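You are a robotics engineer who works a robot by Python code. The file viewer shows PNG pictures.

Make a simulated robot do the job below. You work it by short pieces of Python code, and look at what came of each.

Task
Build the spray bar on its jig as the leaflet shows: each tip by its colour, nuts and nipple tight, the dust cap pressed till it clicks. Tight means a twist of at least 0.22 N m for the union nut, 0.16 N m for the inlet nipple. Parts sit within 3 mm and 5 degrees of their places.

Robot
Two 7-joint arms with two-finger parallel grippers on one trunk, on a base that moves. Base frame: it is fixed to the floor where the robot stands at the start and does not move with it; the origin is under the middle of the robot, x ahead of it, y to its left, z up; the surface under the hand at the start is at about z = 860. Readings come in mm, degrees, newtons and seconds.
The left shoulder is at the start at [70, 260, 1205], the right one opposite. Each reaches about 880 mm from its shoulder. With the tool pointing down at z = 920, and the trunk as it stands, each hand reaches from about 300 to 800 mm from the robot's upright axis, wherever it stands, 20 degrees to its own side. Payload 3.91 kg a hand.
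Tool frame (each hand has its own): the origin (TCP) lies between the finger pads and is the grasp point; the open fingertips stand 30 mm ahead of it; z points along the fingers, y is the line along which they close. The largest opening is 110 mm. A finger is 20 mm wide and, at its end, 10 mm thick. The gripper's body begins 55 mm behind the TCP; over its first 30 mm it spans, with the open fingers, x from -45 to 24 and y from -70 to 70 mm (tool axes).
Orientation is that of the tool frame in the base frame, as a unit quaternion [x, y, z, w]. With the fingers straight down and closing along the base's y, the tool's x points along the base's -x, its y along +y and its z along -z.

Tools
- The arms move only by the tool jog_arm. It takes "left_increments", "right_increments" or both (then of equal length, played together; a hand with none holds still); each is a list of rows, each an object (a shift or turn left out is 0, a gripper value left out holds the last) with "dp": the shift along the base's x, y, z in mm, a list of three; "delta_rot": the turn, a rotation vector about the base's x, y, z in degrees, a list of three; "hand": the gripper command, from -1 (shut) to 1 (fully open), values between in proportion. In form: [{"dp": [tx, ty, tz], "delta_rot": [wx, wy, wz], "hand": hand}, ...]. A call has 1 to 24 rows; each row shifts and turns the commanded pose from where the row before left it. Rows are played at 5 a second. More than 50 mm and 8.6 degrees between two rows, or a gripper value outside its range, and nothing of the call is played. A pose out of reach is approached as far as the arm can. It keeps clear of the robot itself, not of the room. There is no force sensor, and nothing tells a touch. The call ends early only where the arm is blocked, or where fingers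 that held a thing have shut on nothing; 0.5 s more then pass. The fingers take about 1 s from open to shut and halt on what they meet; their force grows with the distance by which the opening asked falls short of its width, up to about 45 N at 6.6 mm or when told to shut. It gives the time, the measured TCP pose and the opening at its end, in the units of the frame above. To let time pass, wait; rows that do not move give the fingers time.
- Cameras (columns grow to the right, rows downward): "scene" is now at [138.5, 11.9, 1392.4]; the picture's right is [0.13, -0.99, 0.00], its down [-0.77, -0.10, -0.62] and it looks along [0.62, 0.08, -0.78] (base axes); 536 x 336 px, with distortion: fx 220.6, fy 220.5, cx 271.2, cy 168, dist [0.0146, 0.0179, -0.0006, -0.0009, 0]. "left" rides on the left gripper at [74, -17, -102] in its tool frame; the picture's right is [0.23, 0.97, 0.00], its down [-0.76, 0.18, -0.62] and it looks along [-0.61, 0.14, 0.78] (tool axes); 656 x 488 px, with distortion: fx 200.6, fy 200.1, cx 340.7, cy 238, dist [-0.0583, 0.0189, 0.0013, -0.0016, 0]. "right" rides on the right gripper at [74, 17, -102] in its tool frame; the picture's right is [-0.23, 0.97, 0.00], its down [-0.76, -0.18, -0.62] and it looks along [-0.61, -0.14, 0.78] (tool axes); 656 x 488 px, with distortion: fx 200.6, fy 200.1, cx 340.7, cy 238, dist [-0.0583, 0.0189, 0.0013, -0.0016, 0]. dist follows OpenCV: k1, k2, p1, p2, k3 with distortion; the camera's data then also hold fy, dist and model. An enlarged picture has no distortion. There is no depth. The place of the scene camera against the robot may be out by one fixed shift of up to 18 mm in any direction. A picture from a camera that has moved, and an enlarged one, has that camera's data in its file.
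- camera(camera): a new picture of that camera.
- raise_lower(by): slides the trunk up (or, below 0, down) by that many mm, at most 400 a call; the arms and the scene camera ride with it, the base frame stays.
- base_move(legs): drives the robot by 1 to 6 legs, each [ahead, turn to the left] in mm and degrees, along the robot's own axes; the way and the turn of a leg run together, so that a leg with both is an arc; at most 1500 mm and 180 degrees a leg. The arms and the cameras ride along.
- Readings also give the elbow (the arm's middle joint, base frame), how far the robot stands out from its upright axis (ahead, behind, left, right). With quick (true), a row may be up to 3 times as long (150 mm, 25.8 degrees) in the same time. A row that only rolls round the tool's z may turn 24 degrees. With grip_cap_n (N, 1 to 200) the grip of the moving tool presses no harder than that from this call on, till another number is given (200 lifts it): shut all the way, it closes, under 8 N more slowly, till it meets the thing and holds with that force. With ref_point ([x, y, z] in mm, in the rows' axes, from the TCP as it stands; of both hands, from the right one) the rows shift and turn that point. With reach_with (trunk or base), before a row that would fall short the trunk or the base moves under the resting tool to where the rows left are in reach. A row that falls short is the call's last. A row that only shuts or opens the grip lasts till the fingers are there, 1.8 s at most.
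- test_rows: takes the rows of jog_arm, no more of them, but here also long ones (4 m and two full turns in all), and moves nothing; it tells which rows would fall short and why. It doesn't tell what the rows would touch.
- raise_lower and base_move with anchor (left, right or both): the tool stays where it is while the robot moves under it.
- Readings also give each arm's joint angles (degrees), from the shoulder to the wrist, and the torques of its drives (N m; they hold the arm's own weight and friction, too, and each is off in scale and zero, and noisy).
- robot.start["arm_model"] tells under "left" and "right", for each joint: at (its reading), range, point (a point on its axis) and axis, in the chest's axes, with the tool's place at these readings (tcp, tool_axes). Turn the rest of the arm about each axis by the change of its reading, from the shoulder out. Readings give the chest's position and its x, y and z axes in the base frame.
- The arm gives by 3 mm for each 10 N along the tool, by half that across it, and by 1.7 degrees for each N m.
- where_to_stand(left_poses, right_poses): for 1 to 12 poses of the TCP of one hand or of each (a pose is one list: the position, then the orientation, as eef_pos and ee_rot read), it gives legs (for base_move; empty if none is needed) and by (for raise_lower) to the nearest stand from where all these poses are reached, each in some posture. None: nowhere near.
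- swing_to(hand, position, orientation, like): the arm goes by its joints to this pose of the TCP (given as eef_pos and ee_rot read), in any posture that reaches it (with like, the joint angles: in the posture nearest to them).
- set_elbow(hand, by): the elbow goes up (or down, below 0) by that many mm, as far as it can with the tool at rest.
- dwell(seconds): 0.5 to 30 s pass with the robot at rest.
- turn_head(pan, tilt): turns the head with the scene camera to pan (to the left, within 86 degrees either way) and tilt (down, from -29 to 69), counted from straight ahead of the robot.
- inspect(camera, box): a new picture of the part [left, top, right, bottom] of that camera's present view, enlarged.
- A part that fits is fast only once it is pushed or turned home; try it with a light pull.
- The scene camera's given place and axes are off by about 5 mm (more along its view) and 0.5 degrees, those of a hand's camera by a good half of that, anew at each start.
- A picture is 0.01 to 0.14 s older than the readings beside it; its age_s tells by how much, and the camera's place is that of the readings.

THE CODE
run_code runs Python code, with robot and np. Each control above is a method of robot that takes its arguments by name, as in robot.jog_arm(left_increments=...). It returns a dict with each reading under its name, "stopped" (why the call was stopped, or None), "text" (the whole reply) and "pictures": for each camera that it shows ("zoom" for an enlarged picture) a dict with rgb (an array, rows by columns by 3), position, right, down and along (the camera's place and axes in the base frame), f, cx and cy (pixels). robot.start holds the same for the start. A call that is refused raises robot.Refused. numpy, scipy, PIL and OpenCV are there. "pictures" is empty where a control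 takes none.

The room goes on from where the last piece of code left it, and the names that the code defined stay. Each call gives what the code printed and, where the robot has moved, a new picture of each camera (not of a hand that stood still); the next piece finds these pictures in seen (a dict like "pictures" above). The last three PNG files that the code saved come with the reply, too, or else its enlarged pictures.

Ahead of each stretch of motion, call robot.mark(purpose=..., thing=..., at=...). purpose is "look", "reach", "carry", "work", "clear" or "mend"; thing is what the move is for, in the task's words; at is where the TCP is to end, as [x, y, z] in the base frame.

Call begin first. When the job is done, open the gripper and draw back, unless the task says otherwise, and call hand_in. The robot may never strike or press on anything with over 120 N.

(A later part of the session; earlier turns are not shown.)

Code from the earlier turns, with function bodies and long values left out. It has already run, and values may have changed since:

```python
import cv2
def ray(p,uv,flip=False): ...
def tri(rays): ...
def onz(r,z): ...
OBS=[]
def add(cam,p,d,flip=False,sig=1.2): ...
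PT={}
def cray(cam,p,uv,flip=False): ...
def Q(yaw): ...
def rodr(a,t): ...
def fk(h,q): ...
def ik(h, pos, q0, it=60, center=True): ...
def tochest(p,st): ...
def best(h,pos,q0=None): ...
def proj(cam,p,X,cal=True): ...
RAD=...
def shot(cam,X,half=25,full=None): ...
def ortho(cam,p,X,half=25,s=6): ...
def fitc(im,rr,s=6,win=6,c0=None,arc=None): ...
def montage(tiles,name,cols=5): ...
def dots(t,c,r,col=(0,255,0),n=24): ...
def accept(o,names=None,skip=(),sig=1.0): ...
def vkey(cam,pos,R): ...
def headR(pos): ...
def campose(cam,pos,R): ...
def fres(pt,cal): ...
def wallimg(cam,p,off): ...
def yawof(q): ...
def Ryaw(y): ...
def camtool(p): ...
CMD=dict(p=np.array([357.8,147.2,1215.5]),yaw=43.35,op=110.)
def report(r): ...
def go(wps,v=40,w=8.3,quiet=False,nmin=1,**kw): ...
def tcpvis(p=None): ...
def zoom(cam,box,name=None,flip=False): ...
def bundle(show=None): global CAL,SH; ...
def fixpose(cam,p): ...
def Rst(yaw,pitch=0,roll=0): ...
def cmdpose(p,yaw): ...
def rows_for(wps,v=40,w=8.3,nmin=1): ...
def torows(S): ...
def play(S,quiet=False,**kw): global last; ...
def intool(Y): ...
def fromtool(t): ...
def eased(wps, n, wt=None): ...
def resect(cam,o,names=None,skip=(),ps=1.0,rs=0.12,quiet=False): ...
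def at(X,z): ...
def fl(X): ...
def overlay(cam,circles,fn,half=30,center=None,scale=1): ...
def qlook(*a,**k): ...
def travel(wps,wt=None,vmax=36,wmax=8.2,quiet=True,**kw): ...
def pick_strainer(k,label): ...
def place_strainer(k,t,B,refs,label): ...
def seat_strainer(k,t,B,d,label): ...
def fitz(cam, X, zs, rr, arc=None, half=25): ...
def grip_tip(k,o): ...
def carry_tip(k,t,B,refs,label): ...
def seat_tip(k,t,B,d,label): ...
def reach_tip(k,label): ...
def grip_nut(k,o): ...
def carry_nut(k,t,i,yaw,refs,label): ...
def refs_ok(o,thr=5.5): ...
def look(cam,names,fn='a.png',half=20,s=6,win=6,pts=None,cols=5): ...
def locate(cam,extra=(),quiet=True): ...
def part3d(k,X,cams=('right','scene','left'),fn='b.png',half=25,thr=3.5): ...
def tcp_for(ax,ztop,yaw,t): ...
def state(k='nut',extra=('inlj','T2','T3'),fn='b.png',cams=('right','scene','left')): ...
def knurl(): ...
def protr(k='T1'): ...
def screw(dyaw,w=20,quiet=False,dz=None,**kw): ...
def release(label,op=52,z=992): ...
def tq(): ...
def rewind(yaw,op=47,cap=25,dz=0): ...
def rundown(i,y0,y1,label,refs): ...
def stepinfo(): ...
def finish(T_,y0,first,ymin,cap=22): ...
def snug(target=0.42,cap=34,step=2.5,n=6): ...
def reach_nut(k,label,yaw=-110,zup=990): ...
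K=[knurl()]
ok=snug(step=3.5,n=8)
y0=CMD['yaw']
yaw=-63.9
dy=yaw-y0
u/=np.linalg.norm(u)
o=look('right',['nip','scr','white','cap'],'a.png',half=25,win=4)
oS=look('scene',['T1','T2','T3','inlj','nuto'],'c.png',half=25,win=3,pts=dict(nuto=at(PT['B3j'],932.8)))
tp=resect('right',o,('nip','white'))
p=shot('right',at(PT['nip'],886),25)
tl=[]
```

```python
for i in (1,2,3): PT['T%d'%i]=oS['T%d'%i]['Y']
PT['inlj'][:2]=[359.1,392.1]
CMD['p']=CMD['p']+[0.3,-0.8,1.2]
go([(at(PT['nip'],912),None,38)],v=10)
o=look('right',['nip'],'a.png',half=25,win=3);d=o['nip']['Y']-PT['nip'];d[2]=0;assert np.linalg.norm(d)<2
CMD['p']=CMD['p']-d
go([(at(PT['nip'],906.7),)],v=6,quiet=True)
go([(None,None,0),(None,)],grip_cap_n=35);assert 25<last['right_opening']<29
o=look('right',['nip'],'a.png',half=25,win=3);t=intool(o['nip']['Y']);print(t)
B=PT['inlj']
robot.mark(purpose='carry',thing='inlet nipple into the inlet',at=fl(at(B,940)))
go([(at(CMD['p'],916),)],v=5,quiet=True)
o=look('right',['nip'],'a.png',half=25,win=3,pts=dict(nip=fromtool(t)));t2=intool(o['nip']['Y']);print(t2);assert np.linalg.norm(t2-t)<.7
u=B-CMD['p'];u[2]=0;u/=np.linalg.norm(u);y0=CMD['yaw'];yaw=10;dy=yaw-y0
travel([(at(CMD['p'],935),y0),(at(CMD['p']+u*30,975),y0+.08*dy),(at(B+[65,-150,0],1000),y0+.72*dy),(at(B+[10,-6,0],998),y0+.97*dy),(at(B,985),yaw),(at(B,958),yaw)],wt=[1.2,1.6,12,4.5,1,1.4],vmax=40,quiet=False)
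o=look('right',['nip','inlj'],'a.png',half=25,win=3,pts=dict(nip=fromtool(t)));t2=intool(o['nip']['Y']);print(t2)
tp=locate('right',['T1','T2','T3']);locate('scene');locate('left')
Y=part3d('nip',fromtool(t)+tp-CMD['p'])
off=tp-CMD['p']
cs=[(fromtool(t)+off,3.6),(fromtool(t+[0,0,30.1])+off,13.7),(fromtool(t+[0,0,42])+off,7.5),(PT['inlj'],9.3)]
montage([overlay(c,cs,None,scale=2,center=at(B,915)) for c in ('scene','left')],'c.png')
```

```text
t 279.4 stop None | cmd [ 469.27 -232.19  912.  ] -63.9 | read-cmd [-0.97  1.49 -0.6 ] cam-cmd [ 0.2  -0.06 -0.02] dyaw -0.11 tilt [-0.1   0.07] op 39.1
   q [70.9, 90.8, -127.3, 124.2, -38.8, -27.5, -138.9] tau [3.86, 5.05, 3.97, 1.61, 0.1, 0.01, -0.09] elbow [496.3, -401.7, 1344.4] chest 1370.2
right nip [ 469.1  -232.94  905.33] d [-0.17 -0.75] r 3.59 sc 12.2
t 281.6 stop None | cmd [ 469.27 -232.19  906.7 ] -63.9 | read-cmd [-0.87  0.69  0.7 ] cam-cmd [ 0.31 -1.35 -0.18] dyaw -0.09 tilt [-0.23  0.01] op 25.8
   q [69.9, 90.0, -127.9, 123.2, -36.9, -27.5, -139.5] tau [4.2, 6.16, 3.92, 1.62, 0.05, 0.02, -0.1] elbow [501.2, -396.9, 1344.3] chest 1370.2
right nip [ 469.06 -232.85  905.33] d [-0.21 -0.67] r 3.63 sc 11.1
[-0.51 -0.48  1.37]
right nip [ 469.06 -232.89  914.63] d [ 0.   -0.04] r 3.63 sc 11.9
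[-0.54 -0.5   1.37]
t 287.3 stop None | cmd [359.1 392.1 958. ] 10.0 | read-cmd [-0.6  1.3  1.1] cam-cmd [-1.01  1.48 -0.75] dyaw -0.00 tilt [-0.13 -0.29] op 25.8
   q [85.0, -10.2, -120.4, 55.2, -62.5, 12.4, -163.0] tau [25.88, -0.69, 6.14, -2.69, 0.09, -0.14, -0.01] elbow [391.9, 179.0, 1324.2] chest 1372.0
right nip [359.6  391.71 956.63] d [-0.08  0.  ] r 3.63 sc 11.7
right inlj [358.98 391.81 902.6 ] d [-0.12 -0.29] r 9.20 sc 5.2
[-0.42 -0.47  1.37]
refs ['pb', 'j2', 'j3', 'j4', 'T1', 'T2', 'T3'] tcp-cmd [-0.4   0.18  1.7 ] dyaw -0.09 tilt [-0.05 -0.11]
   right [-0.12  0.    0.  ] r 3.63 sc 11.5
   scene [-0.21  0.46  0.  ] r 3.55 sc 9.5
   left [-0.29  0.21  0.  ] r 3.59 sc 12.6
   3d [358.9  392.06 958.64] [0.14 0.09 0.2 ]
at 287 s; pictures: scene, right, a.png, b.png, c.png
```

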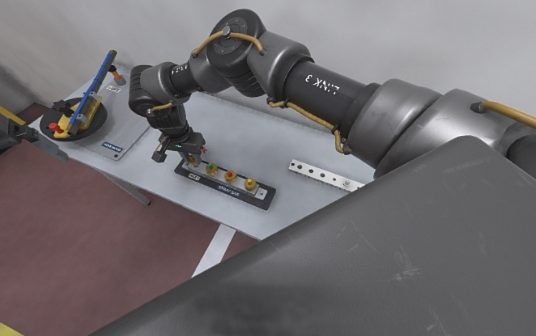

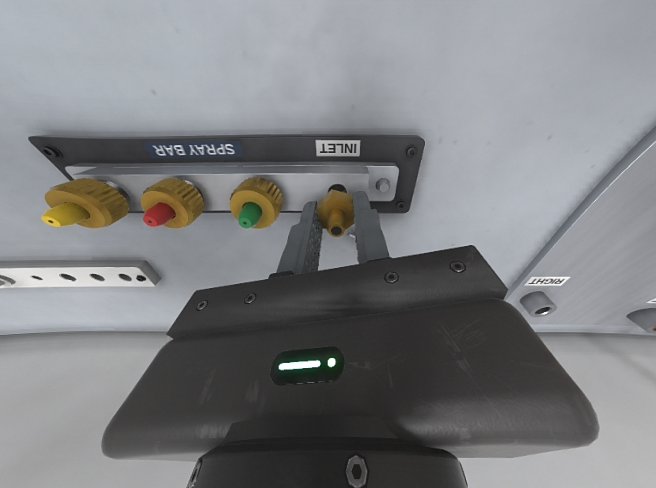

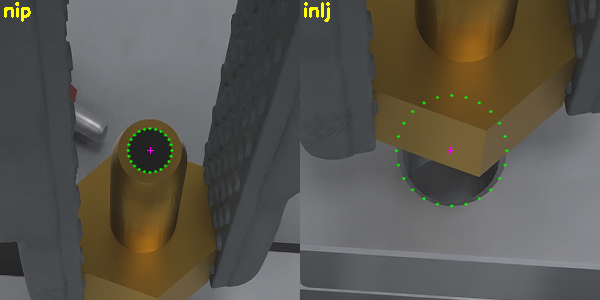

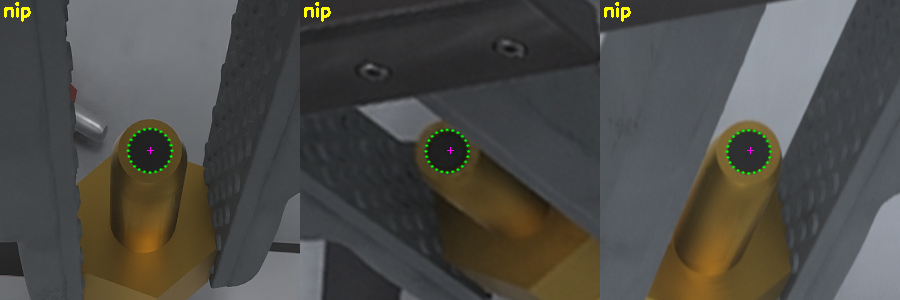

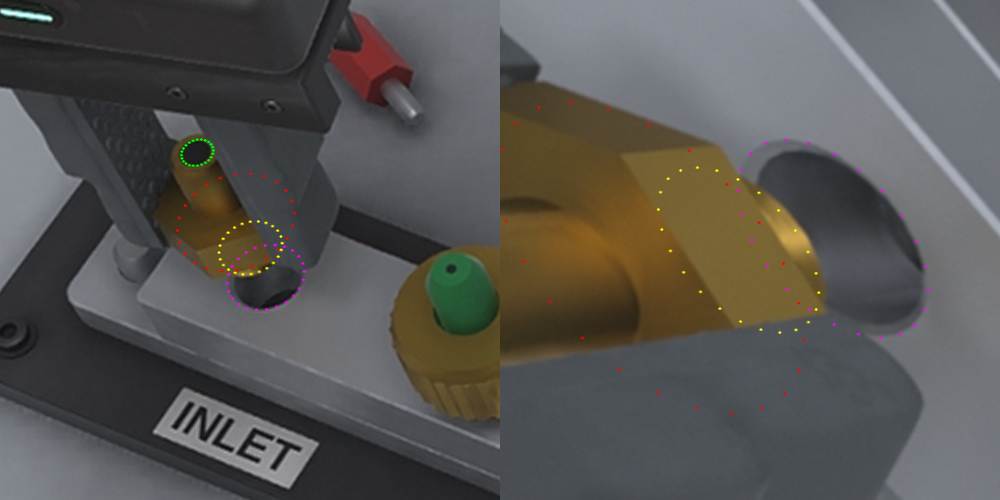

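```python
CMD['p']=tp;t=np.array([-0.2,-0.15,1.15]);AX=np.array([359.1,392.1])
def nstate(fn='b.png'):
    tp=locate('right',['T1','T2','T3']);locate('scene');locate('left')
    off=np.zeros(3) if tp is None else tp-CMD['p']
    print('   commanded top %.2f'%fromtool(t)[2])
    o=qlook('right',['nip'],None,half=25,win=3,pts=dict(nip=fromtool(t)+off));print('   in tool',intool(o['nip']['Y']-off))
    return part3d('nip',fromtool(t)+off,fn=fn,thr=6)
go([(tcp_for(AX,947,10,t),),(tcp_for(AX,941.5,10,t),)],v=[6,2.8]);Y=nstate()
if Y[2]-941.5<0.7:
    go([(tcp_for(AX,938.5,10,t),)],v=1.5);Y=nstate()
```

```text
t 288.4 stop None | cmd [358.88 392.21 942.65] 10.0 | read-cmd [ 0.12  0.99 -0.75] cam-cmd [ 0.37  0.3  -1.29] dyaw -0.13 tilt [-0.26 -0.19] op 25.8
   q [83.0, -11.2, -122.0, 52.2, -61.2, 12.7, -164.1] tau [24.77, -1.39, 4.87, -2.8, 0.08, 0.06, -0.1] elbow [383.0, 179.9, 1309.7] chest 1372.0
refs ['pb', 'j2', 'j3', 'j4', 'T1', 'T2', 'T3'] tcp-cmd [ 0.61  0.01 -0.5 ] dyaw -0.08 tilt [-0.03 -0.12]
   commanded top 941.50
   in tool [-0.24 -0.41  1.15]
   right [ 0.08 -0.25  0.  ] r 3.63 sc 12.1
   scene [0.   0.04 0.  ] r 3.55 sc 9.5
   left [-0.12  0.    0.  ] r 3.59 sc 12.7
   3d [359.65 392.   941.12] [0.13 0.06 0.2 ]
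t 289.0 stop None | cmd [358.88 392.21 939.65] 10.0 | read-cmd [ 0.22  1.29 -0.95] cam-cmd [-0.66  0.03 -1.59] dyaw -0.09 tilt [-0.11 -0.25] op 25.8
   q [82.7, -11.4, -122.2, 51.8, -61.0, 12.7, -164.3] tau [25.07, -1.68, 5.22, -3.6, 0.37, -0.08, -0.01] elbow [383.3, 179.6, 1306.4] chest 1372.0
refs ['pb', 'j2', 'j3', 'j4', 'T1', 'T2', 'T3'] tcp-cmd [ 0.02 -0.07 -0.14] dyaw -0.09 tilt [ 0.04 -0.09]
   commanded top 938.50
   in tool [-0.23 -0.45  1.15]
   right [ 0.08 -0.29  0.  ] r 3.63 sc 12.0
   scene [0.08 0.04 0.  ] r 3.55 sc 9.3
   left [-0.17  0.12  0.  ] r 3.59 sc 12.5
   3d [359.16 391.94 938.36] [0.2  0.11 0.26]
at 289 s; pictures: scene, right, b.png
```

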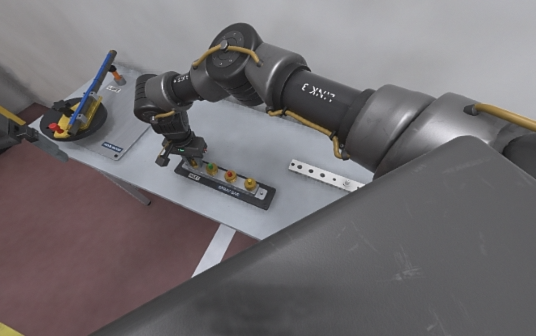

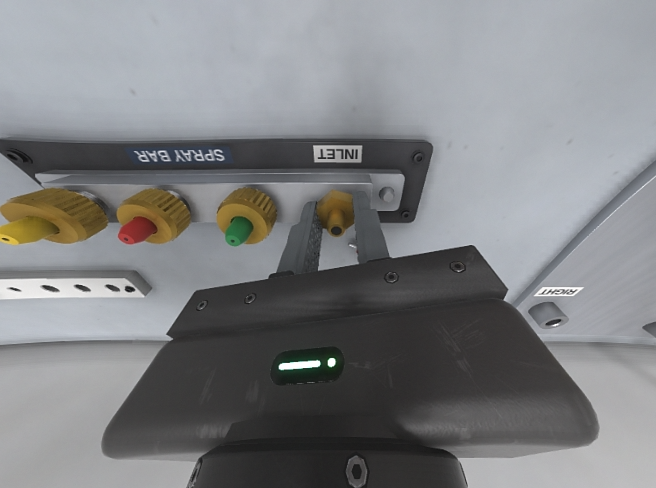

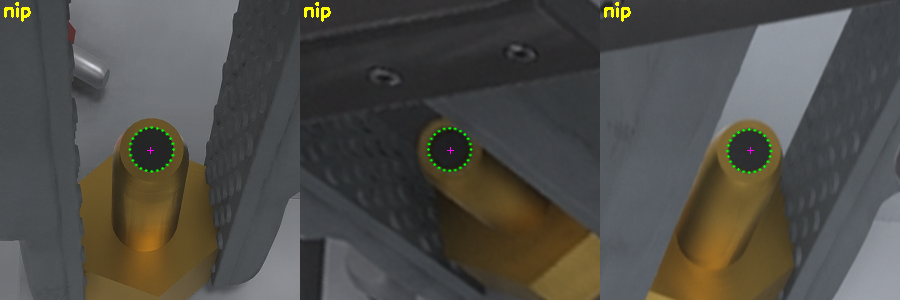

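```python
go([(tcp_for(AX,936.7,10,t),)],v=1);Y=nstate()
```

```text
t 289.5 stop None | cmd [358.88 392.21 937.85] 10.0 | read-cmd [0.22 1.29 0.85] cam-cmd [-0.66 -0.01  0.21] dyaw -0.09 tilt [-0.11 -0.22] op 25.8
   q [82.7, -11.3, -122.2, 51.8, -60.9, 12.6, -164.3] tau [22.74, -0.61, 4.78, -2.46, -0.21, -0.16, -0.05] elbow [383.0, 178.7, 1308.0] chest 1372.0
refs ['j2', 'j3', 'j4', 'T1', 'T2', 'T3'] tcp-cmd [ 0.06 -0.14  1.55] dyaw -0.09 tilt [ 0.03 -0.05]
   commanded top 936.70
   in tool [-0.19 -0.44  1.15]
   right [ 0.04 -0.29  0.  ] r 3.63 sc 11.6
   scene [0.08 0.12 0.  ] r 3.55 sc 9.3
   left [-0.04  0.17  0.  ] r 3.59 sc 12.5
   3d [359.18 391.92 938.31] [0.24 0.1  0.25]
at 290 s; pictures: scene, b.png
```

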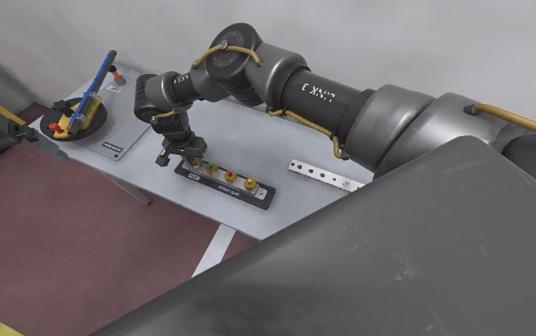

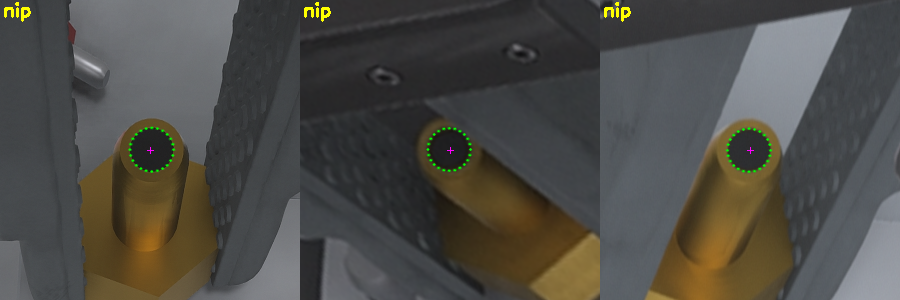

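```python
robot.mark(purpose='work',thing='screw the inlet nipple tight',at=fl(np.r_[AX,934]))
PITCH=1.87;t=np.array([0,0,1.15])
screw(300,w=15,grip_cap_n=20);Y=nstate()
```

```text
t 293.9 stop None | cmd [359.1  392.1  936.45] -290.0 | read-cmd [0.1  1.2  0.35] cam-cmd [-1.06  1.01  1.84] dyaw 0.10 tilt [ 0.04 -0.22] op 26.3
   q [64.3, -10.3, -61.7, 33.8, -84.2, -40.5, 102.7] tau [22.01, -3.48, 2.89, 1.79, -0.37, -0.1, -0.05] elbow [369.7, 160.8, 1228.7] chest 1371.7
refs ['j3', 'j4', 'T1'] tcp-cmd [0.12 0.18 0.57] dyaw 0.00 tilt [0.   0.01]
   commanded top 935.30
   in tool [-0.2  -0.42  1.15]
   right [0.46 0.04 0.  ] r 3.63 sc 12.2
   scene [-2.75  3.25  0.  ] r 4.05 sc 2.1
   left [0.83 0.21 0.  ] r 3.59 sc 3.7
at 294 s; pictures: scene, right, b.png
```

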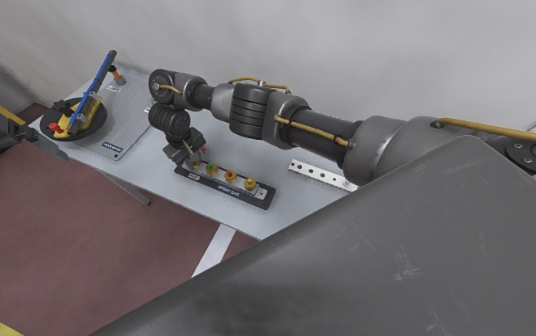

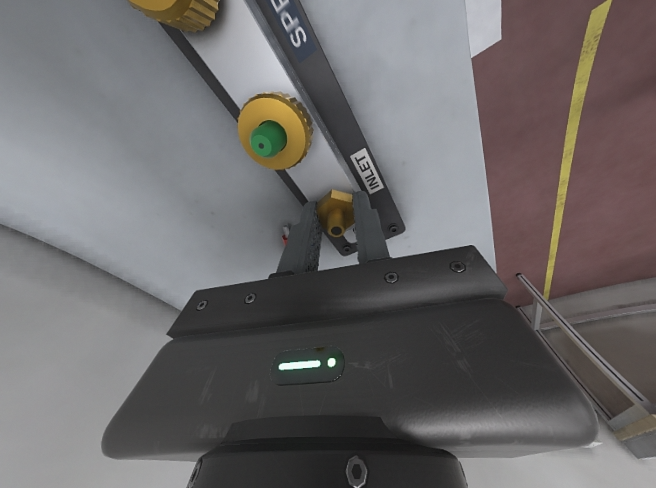

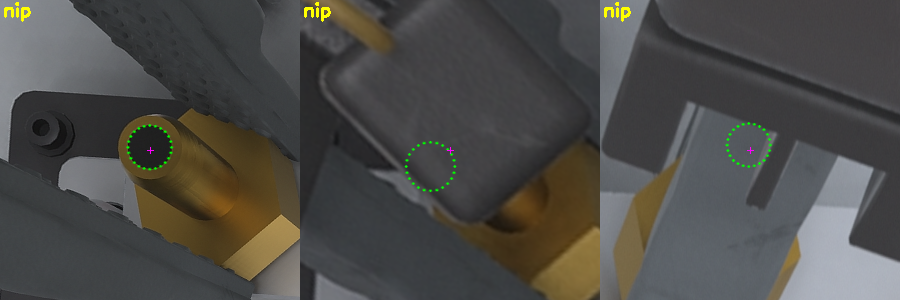

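```python
S=rows_for([(None,None,41),(None,10)],w=23.5);r=robot.test_rows(right_increments=torows(S));print(r['text'])
assert 'every row' in r['text']
rewind(10,op=41,cap=20,dz=1.0);report(last);Y=nstate()
```

```text
every row is in reach
op 26.3 j7 -155.8
t 298.8 stop None | cmd [359.1  392.1  937.45] 10.0 | read-cmd [-1.3   2.   -0.35] cam-cmd [-1.08  0.96 -0.74] dyaw 0.16 tilt [-0.07 -0.04] op 26.3
   q [86.5, -12.9, -132.8, 56.3, -51.5, 18.8, -155.8] tau [24.12, 0.05, 4.06, -2.96, -0.44, -0.09, -0.06] elbow [377.9, 186.7, 1326.1] chest 1370.1
refs ['j2', 'j3', 'j4', 'T1', 'T2'] tcp-cmd [ 0.04 -0.14 -0.46] dyaw 0.11 tilt [-0.02  0.06]
   commanded top 936.30
   in tool [-0.83 -0.57  1.15]
   right [ 0.92 -0.42  0.  ] r 3.63 sc 12.0
   scene [0.54 0.62 0.  ] r 3.59 sc 9.3
   left [ 0.83 -0.46  0.  ] r 3.59 sc 12.5
   3d [359.12 391.77 937.07] [0.14 0.06 0.19]
at 299 s; pictures: scene, right, b.png
```

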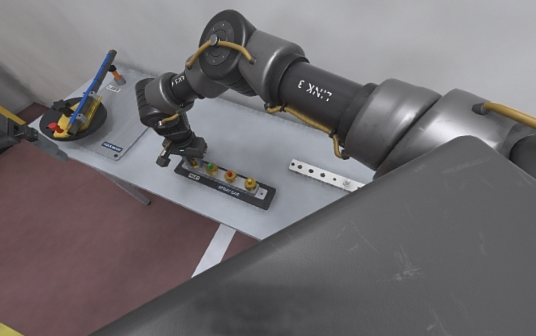

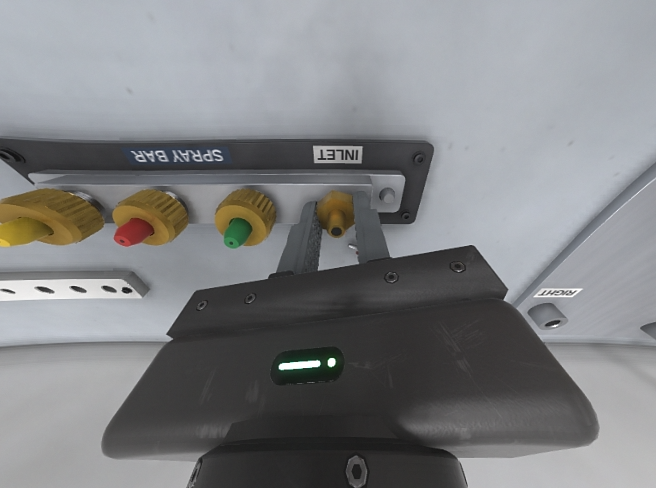

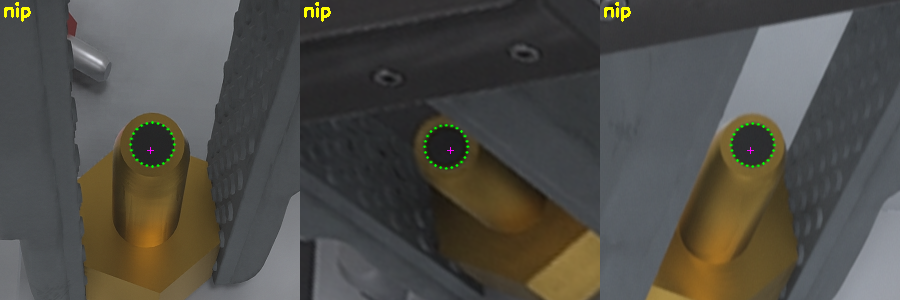

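```python
CMD['p'][2]-=0.45;t=np.array([0,0,-0.05]);PITCH=1.7
screw(300,w=20);assert abs(tq())<.13
rewind(10,op=41,cap=20,dz=1.2);Y=nstate()
```

```text
t 302.3 stop None | cmd [359.1  392.1  935.86] -290.0 | read-cmd [-0.5   0.6   0.94] cam-cmd [-0.64  2.32 -0.81] dyaw -0.28 tilt [-0.08 -0.17] op 26.3
   q [64.7, -10.1, -64.0, 34.3, -83.8, -38.3, 103.8] tau [24.24, -2.86, 3.87, 1.72, -0.49, -0.63, -0.02] elbow [371.6, 158.3, 1226.4] chest 1370.1
op 26.5 j7 -156.4
refs ['j2', 'j3', 'j4', 'T1', 'T2'] tcp-cmd [ 0.25 -0.09  0.1 ] dyaw -0.05 tilt [-0.04  0.08]
   commanded top 937.11
   in tool [ 1.47  0.05 -0.05]
   right [-1.46 -0.21  0.  ] r 3.59 sc 11.5
   scene [-1.04 -1.12  0.  ] r 3.55 sc 9.3
   left [-1.62  0.29  0.  ] r 3.55 sc 12.3
   3d [358.97 391.72 935.73] [0.02 0.06 0.1 ]
at 307 s; pictures: scene, b.png
```

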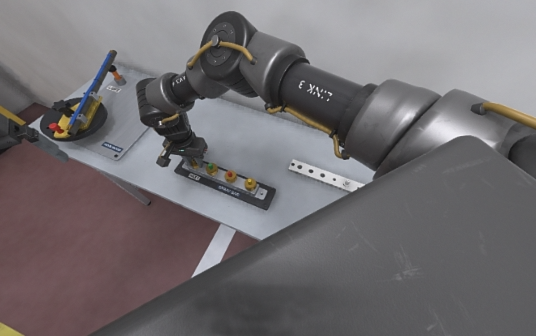

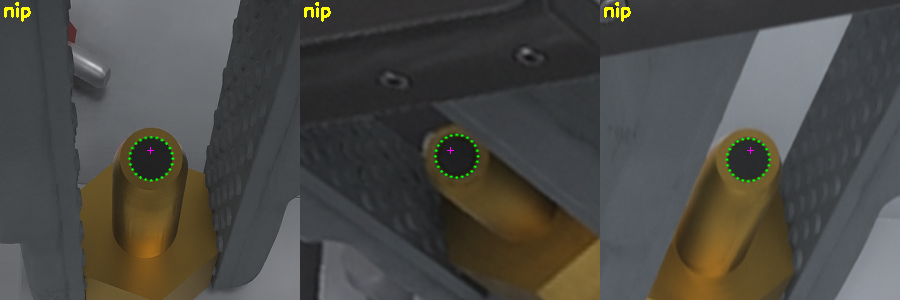

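```python
t=np.array([0,0,1.4]);PITCH=1.65;AX=np.array([358.9,391.9])
screw(300,w=20);assert abs(tq())<.13 and last['right_opening']<27
rewind(10,op=41,cap=18,dz=0);Y=nstate()
screw(105,w=18,quiet=True);stepinfo()
while tq()<0.14 and last['right_opening']<27 and CMD['yaw']>-289:
    screw(15,w=7.5,quiet=True);stepinfo()
zoom('right',[285,165,395,247],'c.png');
```

```text
t 310.4 stop None | cmd [358.9  391.9  935.78] -290.0 | read-cmd [-0.1   2.   -0.38] cam-cmd [-1.2   1.76  0.43] dyaw 0.00 tilt [-0.16  0.02] op 26.5
   q [64.5, -10.2, -63.3, 33.8, -83.5, -38.9, 102.9] tau [22.52, -3.09, 3.68, 1.8, -0.48, -0.33, 0.04] elbow [369.6, 158.2, 1226.0] chest 1371.3
op 26.6 j7 -156.5
refs ['j2', 'j3', 'j4', 'T1', 'T2'] tcp-cmd [ 0.28  0.04 -0.66] dyaw -0.07 tilt [-0.02  0.03]
   commanded top 934.38
   in tool [-0.5  -0.51  1.4 ]
   right [ 0.58 -0.42  0.  ] r 3.63 sc 11.8
   scene [0.29 0.46 0.  ] r 3.59 sc 9.4
   left [ 0.58 -0.29  0.  ] r 3.59 sc 12.6
   3d [359.08 391.78 934.64] [0.18 0.03 0.22]
-95 j7 -70.4 tq 0.03 op 26.6 lag 0.06
-110 j7 -57.9 tq 0.03 op 26.6 lag 0.30
-125 j7 -44.7 tq 0.08 op 26.6 lag 0.03
-140 j7 -31.5 tq 0.05 op 26.6 lag 0.13
-155 j7 -18.8 tq 0.18 op 26.6 lag 0.41
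at 320 s; pictures: scene, right, b.png, c.png
```

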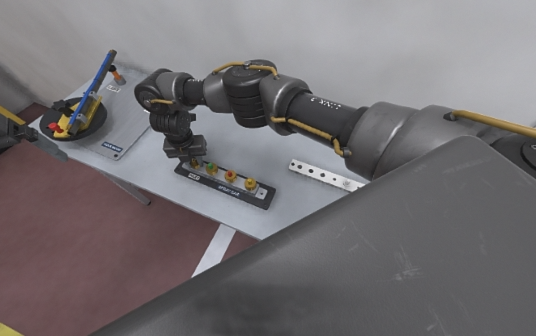

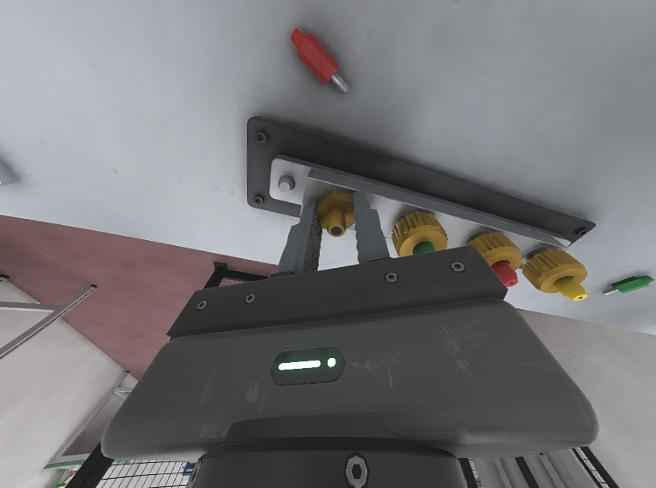

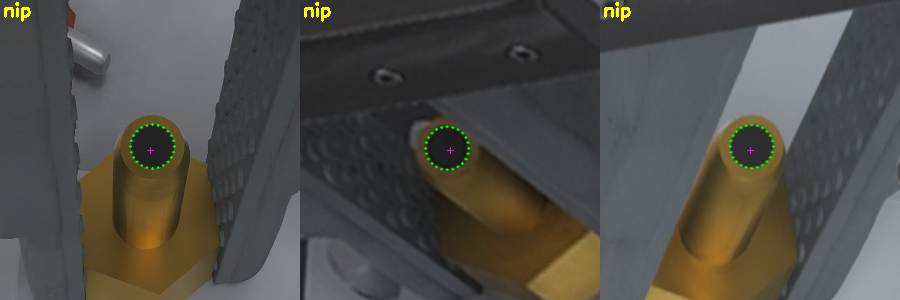

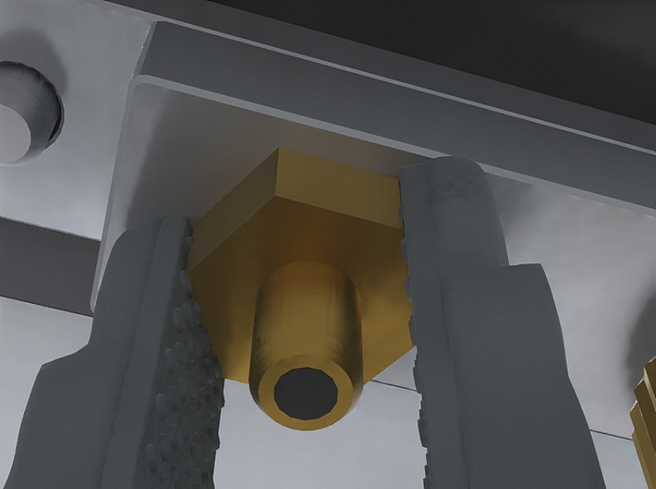

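```python
ok=snug(target=0.33,cap=32,step=3,n=12);print(ok)
zoom('right',[285,165,395,247],'c.png');
```

```text
-158 j7 -15.6 tq 0.23 op 25.9 lag 0.26
-161 j7 -13.1 tq 0.25 op 25.9 lag 0.81
-164 j7 -10.4 tq 0.38 op 25.9 lag 0.44
True
at 322 s; pictures: scene, right, c.png
```

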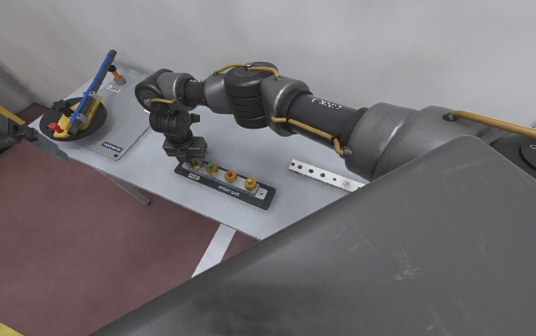

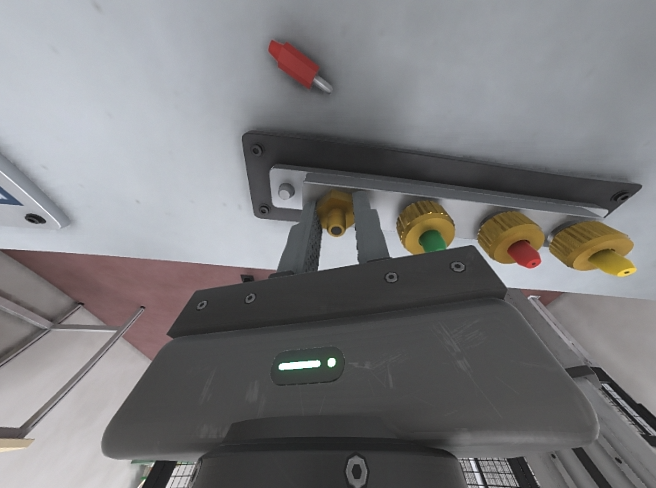

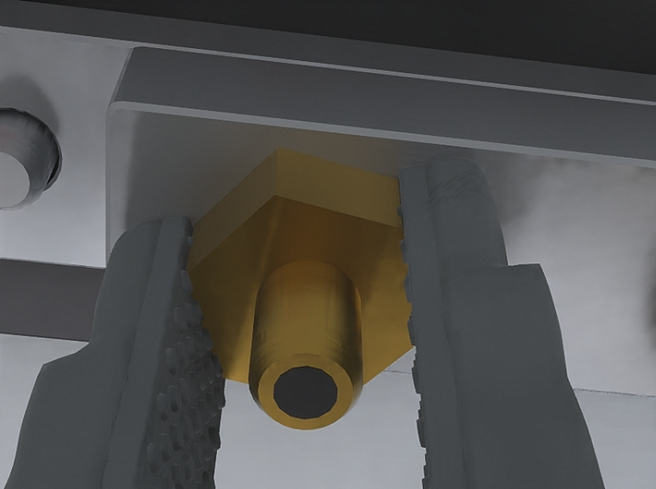

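```python
release('inlet nipple',op=42)
robot.mark(purpose='reach',thing='dust cap',at=fl(at(PT['cap'],893.5)))
y0=CMD['yaw'];yaw=-85;dy=yaw-y0;u=PT['cap']-CMD['p'];u[2]=0;u/=np.linalg.norm(u)
travel([(at(CMD['p'],975),y0+.02*dy,42),(at(CMD['p']+[25,-20,0],1000),y0+.1*dy),(at(CMD['p']+[90,-200,0],1000),y0+.4*dy),(at(PT['cap']-u*25,958),y0+.97*dy,38),(at(PT['cap'],938),yaw),(at(PT['cap'],920),yaw)],wt=[2,1.3,4.8,12,1.3,1.],vmax=42,quiet=False)
RAD['cap']=(9.1,9.8)
o=look('right',['cap','scr'],'a.png',half=25,win=4)
locate('scene');locate('left')
NY=part3d('nip',np.r_[AX,933.9],cams=('scene','left'),half=30)
zoom('right',[285,155,395,237],'c.png');
```

```text
t 328.9 stop None | cmd [ 566.04 -284.02  920.  ] -85.0 | read-cmd [-0.04 -0.18 -1.5 ] cam-cmd [ 0.02 -0.45 -1.04] dyaw 0.11 tilt [0.11 0.08] op 39.1
   q [80.8, 95.8, -127.5, 105.9, -44.2, -10.6, -132.6] tau [4.29, 3.34, 5.56, -0.09, 0.03, 0.04, -0.13] elbow [477.5, -420.8, 1353.3] chest 1370.6
right cap [ 565.41 -283.19  879.52] d [-0.62  0.83] r 9.43 sc 8.6
right scr [ 465.73 -258.26  877.95] d [-1.92 -0.12] r 2.32 sc 11.3
   scene [ 0.12 -0.08  0.  ] r 3.59 sc 12.1
   left [0.04 0.04 0.  ] r 3.59 sc 13.6
   3d [359.08 391.85 933.8 ] [0.05 0.09]
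at 329 s; pictures: scene, right, a.png, b.png, c.png
```

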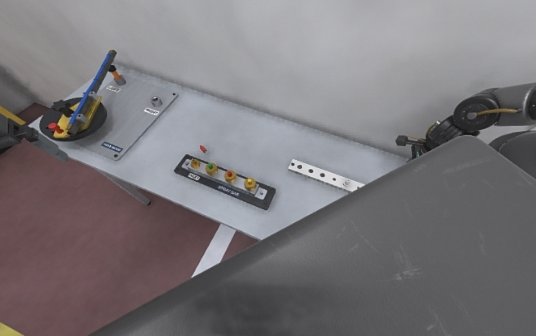

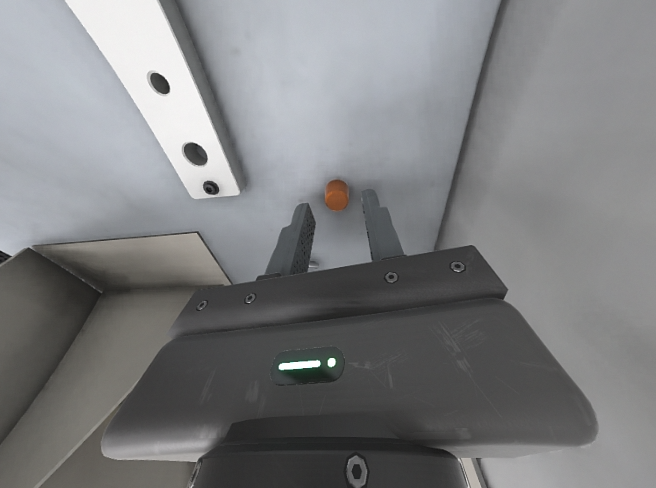

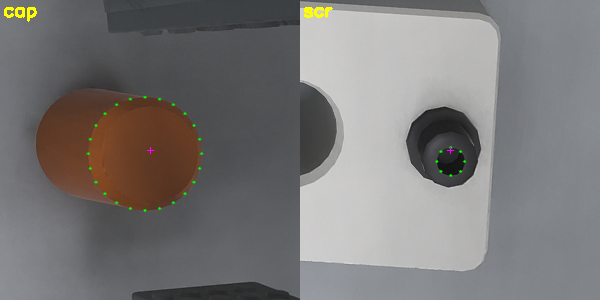

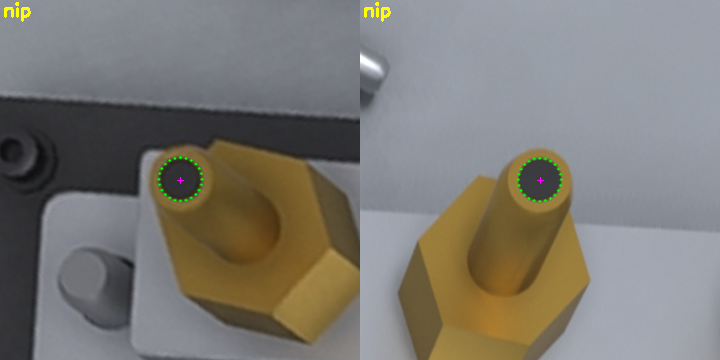

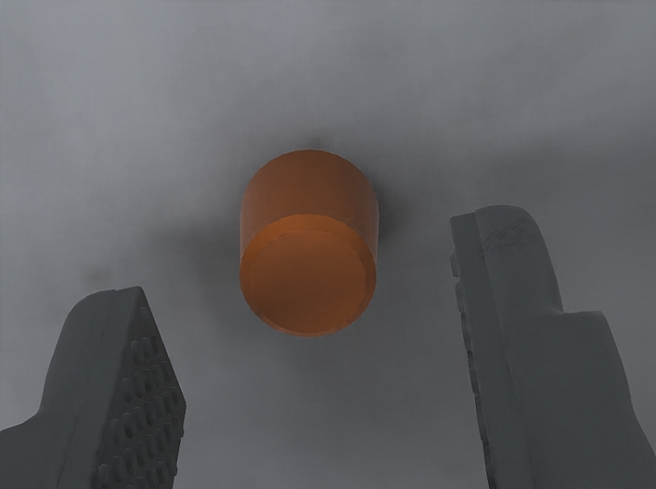

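```python
PT['cap'][2]=878.7
CMD['p']=CMD['p']+[0.62,-0.85,-0.9]
go([(at(PT['cap'],898),None,34)],v=8,quiet=True)
o=look('right',['cap'],'a.png',half=25,win=3);d=o['cap']['Y']-PT['cap'];d[2]=0;assert np.linalg.norm(d)<2
CMD['p']=CMD['p']-0.6*d
go([(at(PT['cap'],893),)],quiet=True)
go([(None,None,0),(None,)],grip_cap_n=35);assert 16<last['right_opening']<23
o=look('right',['cap'],'a.png',half=25,win=3);t=intool(o['cap']['Y']);print(t)
B=NY.copy()
robot.mark(purpose='carry',thing='dust cap onto the inlet nipple',at=fl(at(B,952)))
u=B-CMD['p'];u[2]=0;u/=np.linalg.norm(u);y0=CMD['yaw'];yaw=5;dy=yaw-y0
travel([(at(CMD['p'],915),y0),(at(CMD['p']+u*30,965),y0+.06*dy),(at(B+[75,-150,0],1000),y0+.72*dy),(at(B+[12,-6,0],998),y0+.97*dy),(at(B,988),yaw),(at(B,973),yaw)],wt=[1.2,1.8,13,4.5,.9,.9],vmax=40,quiet=False)
o=look('right',['cap'],'a.png',half=25,win=3,pts=dict(cap=fromtool(t)));t2=intool(o['cap']['Y']);print(t2)
tp=locate('right',['T1','T2','T3']);locate('scene');locate('left');off=tp-CMD['p']
Y=part3d('cap',fromtool(t)+off)
cs=[(fromtool(t)+off,9.4),(fromtool(t+[0,0,18.4])+off,10.5),(NY,6.3)]
montage([overlay(c,cs,None,scale=2 if c!='right' else 1.5,center=at(B,946)) for c in ('scene','left','right')],'c.png')
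```

```text
right cap [ 565.66 -285.81  878.7 ] d [-0.38 -1.79] r 9.47 sc 7.5
t 332.1 stop None | cmd [ 566.04 -284.02  893.  ] -85.0 | read-cmd [-0.24  0.42  0.7 ] cam-cmd [-0.09 -0.96  0.21] dyaw 0.09 tilt [0.12 0.13] op 19.1
   q [77.2, 91.7, -131.1, 102.8, -36.6, -9.9, -131.9] tau [4.38, 3.47, 5.2, -0.42, 0.01, 0.0, -0.03] elbow [494.1, -405.1, 1346.5] chest 1370.6
right cap [ 565.37 -283.56  878.7 ] d [-0.67  0.46] r 9.27 sc 5.7
[ 0.51 -0.62 14.3 ]
t 338.0 stop None | cmd [359.08 391.85 973.  ] 5.0 | read-cmd [-2.08  0.75  0.3 ] cam-cmd [-1.77  1.53 -0.21] dyaw 0.22 tilt [-0.35  0.21] op 19.1
   q [85.5, -8.7, -116.1, 57.0, -65.7, 9.9, -159.1] tau [25.07, -1.38, 5.45, -2.83, 0.19, -0.02, -0.13] elbow [400.6, 173.0, 1327.8] chest 1368.4
right cap [358.58 391.14 958.7 ] d [-0.04 -0.04] r 9.27 sc 7.3
[ 0.56 -0.66 14.3 ]
refs ['pb', 'j2', 'j3', 'j4', 'T1', 'T2', 'T3'] tcp-cmd [-0.75 -0.27 -0.65] dyaw 0.08 tilt [-0.01  0.08]
   right [0. 0. 0.] r 9.27 sc 7.3
   scene [-0.04  0.62  0.  ] r 9.10 sc 3.1
   left [ 0.17 -0.04  0.  ] r 9.31 sc 5.2
   3d [358.18 390.84 957.75] [0.1 0.1]
at 338 s; pictures: scene, right, a.png, b.png, c.png
```

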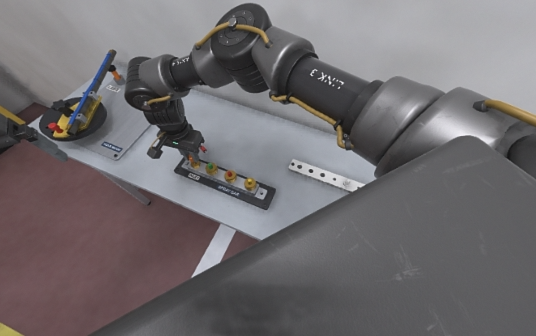

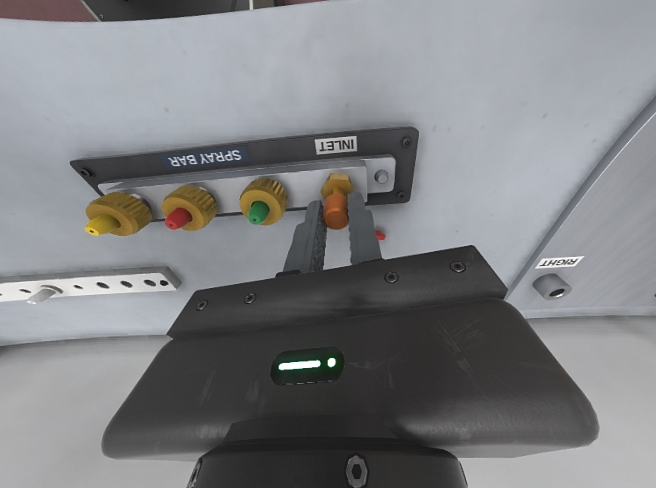

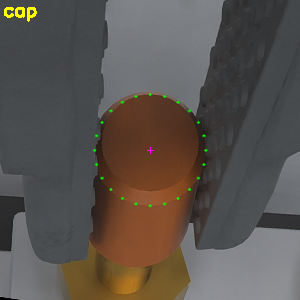

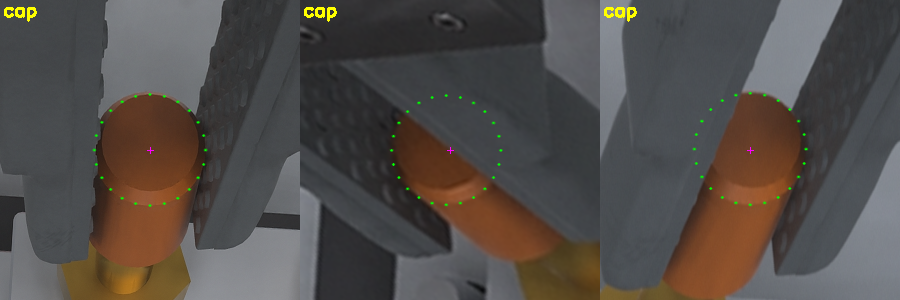

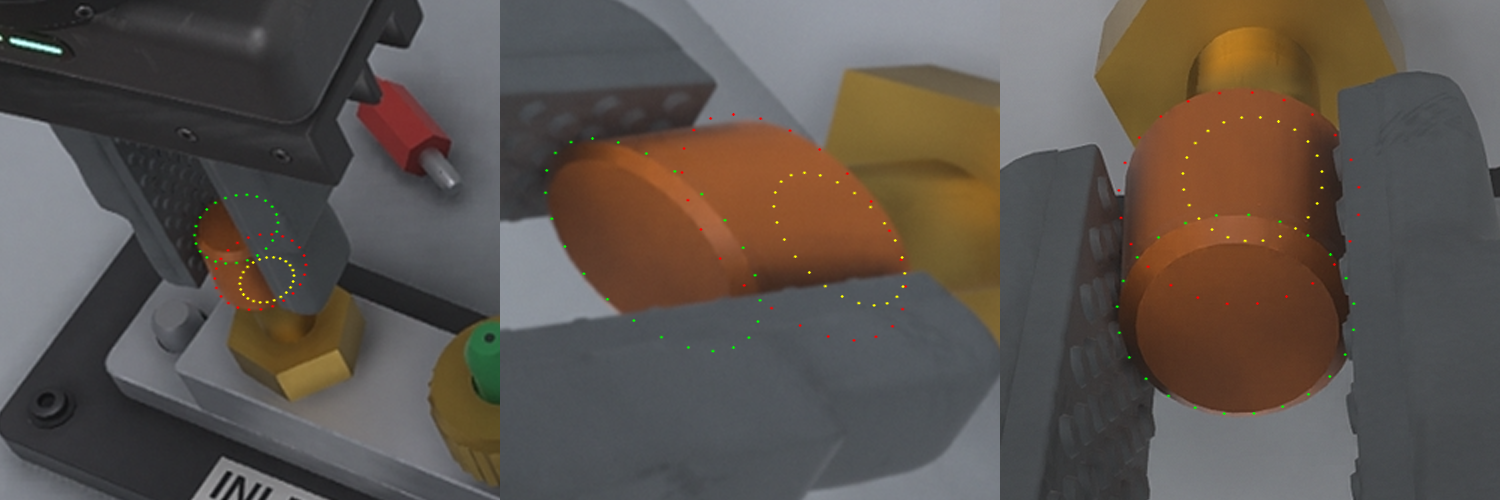

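```python
CMD['p']=tp;t=np.array([0.3,-0.55,14.55]);AX=NY[:2].copy()
def cstate(fn='b.png'):
    tp=locate('right',['T1','T2','T3']);locate('left')
    off=np.zeros(3) if tp is None else tp-CMD['p']
    print('   commanded ring %.2f'%fromtool(t)[2])
    o=qlook('right',['cap'],None,half=25,win=3,pts=dict(cap=fromtool(t)+off));it=intool(o['cap']['Y']-off);print('   in tool',it)
    return part3d('cap',fromtool(t)+off,fn=fn,cams=('right','left')),it
go([(tcp_for(AX,955,5,t),),(tcp_for(AX,948,5,t),)],v=[3,2.5],grip_cap_n=200);Y,it=cstate()
robot.mark(purpose='work',thing='press the dust cap home',at=fl(np.r_[AX,949]))
for z in (941,937):
    if Y[2]-fromtool(t)[2]>1.2: break
    go([(tcp_for(AX,z,5,t),)],v=2.5);Y,it=cstate()
```

```text
t 339.5 stop None | cmd [359.34 392.43 962.55] 5.0 | read-cmd [-0.84  1.07  1.35] cam-cmd [-1.35  0.77  0.8 ] dyaw 0.12 tilt [-0.41  0.13] op 19.0
   q [84.5, -9.4, -117.0, 55.0, -65.0, 10.2, -160.1] tau [24.83, -1.69, 5.81, -2.83, 0.27, -0.15, -0.12] elbow [392.0, 178.0, 1321.5] chest 1369.7
refs ['pb', 'j2', 'j3', 'j4', 'T1', 'T2', 'T3'] tcp-cmd [-0.12  0.03  0.89] dyaw 0.10 tilt [-0.01  0.03]
   commanded ring 948.00
   in tool [ 0.4  -0.71 14.55]
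   right [-0.08 -0.17  0.  ] r 9.22 sc 7.0
   left [ 0.17 -0.08  0.  ] r 9.31 sc 5.3
   3d [359.5  391.62 948.21] [0.15 0.15]
t 340.3 stop None | cmd [359.34 392.43 955.55] 5.0 | read-cmd [-0.24  0.87  0.95] cam-cmd [-0.23  1.27  1.13] dyaw 0.23 tilt [-0.3   0.05] op 19.0
   q [83.8, -9.6, -117.5, 54.2, -64.4, 10.2, -160.4] tau [24.47, -2.11, 5.67, -2.42, 0.44, -0.11, -0.08] elbow [393.0, 175.8, 1315.8] chest 1369.7
refs ['pb', 'j2', 'j3', 'j4', 'T1', 'T2', 'T3'] tcp-cmd [-0.16  0.05  1.09] dyaw 0.11 tilt [-0.01  0.03]
   commanded ring 941.00
   in tool [ 0.48 -0.74 14.55]
   right [-0.17 -0.21  0.  ] r 9.22 sc 7.1
   left [0. 0. 0.] r 9.31 sc 5.4
   3d [359.79 391.51 940.77] [0.16 0.15]
t 341.0 stop None | cmd [359.34 392.43 951.55] 5.0 | read-cmd [-1.24  1.47  1.35] cam-cmd [-0.07  2.42  1.34] dyaw 0.11 tilt [-0.37  0.1 ] op 19.0
   q [83.4, -9.8, -117.8, 53.6, -64.1, 10.2, -160.6] tau [24.64, -2.24, 5.8, -2.5, 0.38, -0.19, -0.02] elbow [391.4, 175.1, 1312.8] chest 1369.7
refs ['pb', 'j2', 'j3', 'j4', 'T1', 'T2', 'T3'] tcp-cmd [-0.12  0.02  1.32] dyaw 0.12 tilt [-0.    0.04]
   commanded ring 937.00
   in tool [ 0.4  -0.75 14.55]
   right [-0.08 -0.21  0.  ] r 9.22 sc 7.1
   left [-0.12 -0.17  0.  ] r 9.22 sc 5.3
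   3d [359.64 391.45 937.24] [0.1  0.09]
at 341 s; pictures: scene, right, b.png
```

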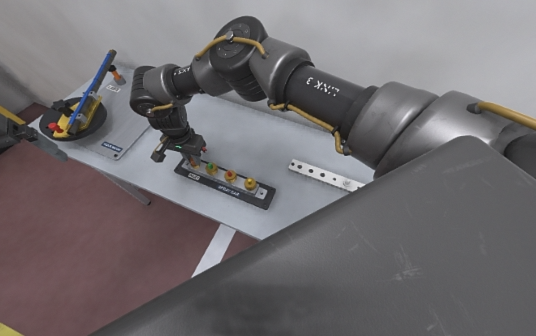

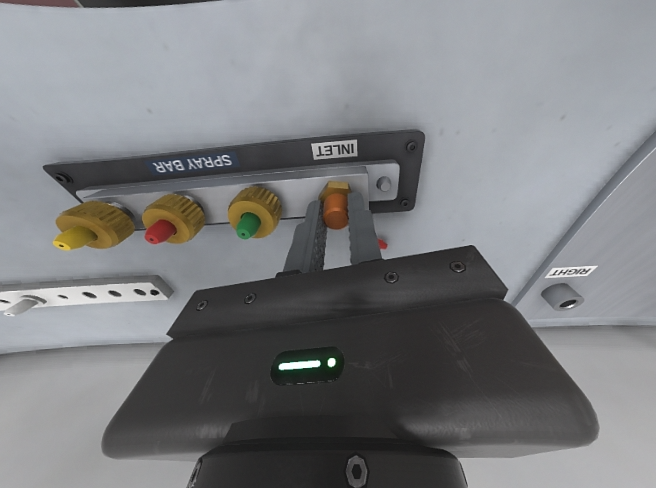

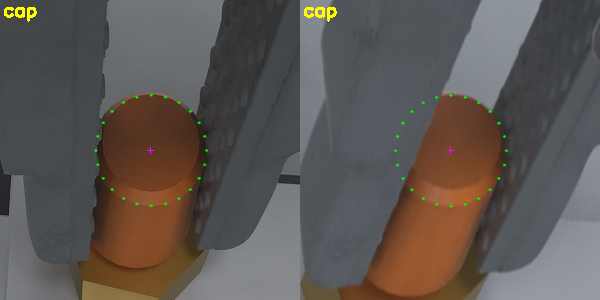

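```python
for z in (934.5,932.5,930.5,928.5):
    go([(tcp_for(AX,z,5,t),)],v=1.3);Y,it=cstate()
    if abs(it[0]-0.4)>0.7: break
```

```text
t 341.6 stop None | cmd [359.34 392.43 949.05] 5.0 | read-cmd [-0.74  1.17  2.35] cam-cmd [-1.35  1.86  1.87] dyaw 0.19 tilt [-0.36  0.01] op 19.0
   q [83.2, -9.9, -117.9, 53.3, -64.0, 10.2, -160.7] tau [23.78, -2.1, 5.21, -3.11, 0.4, -0.11, -0.09] elbow [392.4, 175.4, 1313.2] chest 1369.7
refs ['pb', 'j2', 'j3', 'j4', 'T1', 'T2', 'T3'] tcp-cmd [-0.03 -0.01  2.22] dyaw 0.10 tilt [-0.03  0.05]
   commanded ring 934.50
   in tool [ 0.44 -0.71 14.55]
   right [-0.12 -0.17  0.  ] r 9.22 sc 6.9
   left [-0.08 -0.21  0.  ] r 9.27 sc 5.2
   3d [359.45 391.51 936.01] [0.1 0.1]
t 342.1 stop None | cmd [359.34 392.43 947.05] 5.0 | read-cmd [-0.84  1.17  4.15] cam-cmd [-1.47  1.91  3.72] dyaw 0.17 tilt [-0.32  0.06] op 19.0
   q [83.1, -10.0, -118.0, 53.1, -64.0, 10.3, -160.8] tau [20.85, -2.2, 3.78, -2.31, 0.48, -0.12, -0.08] elbow [389.3, 178.6, 1308.5] chest 1368.8
refs ['pb', 'j3', 'j4', 'T1'] tcp-cmd [-0.01  0.16  4.01] dyaw 0.07 tilt [-0.03 -0.04]
   commanded ring 932.50
   in tool [ 0.44 -0.75 14.55]
   right [-0.12 -0.21  0.  ] r 9.27 sc 6.9
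   left [-0.08 -0.29  0.  ] r 9.27 sc 5.5
   3d [359.38 391.65 935.93] [0.1 0.1]
t 342.8 stop None | cmd [359.34 392.43 945.05] 5.0 | read-cmd [-0.74  1.27  5.15] cam-cmd [-0.84  0.94  5.04] dyaw 0.06 tilt [-0.23  0.05] op 19.0
   q [83.0, -10.2, -118.2, 52.7, -63.9, 10.4, -160.9] tau [20.66, -1.44, 4.03, -2.7, 0.67, -0.39, -0.05] elbow [388.9, 179.1, 1309.6] chest 1368.7
refs ['pb', 'j3', 'j4', 'T1'] tcp-cmd [ 0.02 -0.22  5.04] dyaw 0.06 tilt [-0.03 -0.04]
   commanded ring 930.50
   in tool [ 0.4  -0.79 14.55]
   right [-0.12 -0.25  0.  ] r 9.22 sc 7.0
   left [-0.08 -0.17  0.  ] r 9.27 sc 5.2
   3d [359.85 391.16 934.34] [0.11 0.11]
t 343.3 stop None | cmd [359.34 392.43 943.05] 5.0 | read-cmd [-0.74  1.17  7.15] cam-cmd [-0.86  0.88  6.99] dyaw 0.05 tilt [-0.19  0.13] op 19.0
   q [83.0, -10.2, -118.2, 52.7, -63.9, 10.4, -161.0] tau [17.93, -1.95, 2.86, -2.24, 0.65, -0.29, -0.07] elbow [388.9, 179.1, 1309.6] chest 1370.0
refs ['pb', 'j3', 'j4'] tcp-cmd [0.48 0.14 5.24] dyaw -0.01 tilt [0.03 0.03]
   commanded ring 928.50
   in tool [ 0.4  -0.71 14.55]
   right [-0.08 -0.12  0.  ] r 9.22 sc 7.0
   left [ 0.88 -1.08  0.  ] r 9.27 sc 5.3
   3d [357.3  392.28 937.45] [0.17 0.17]
at 343 s; pictures: scene, b.png
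```

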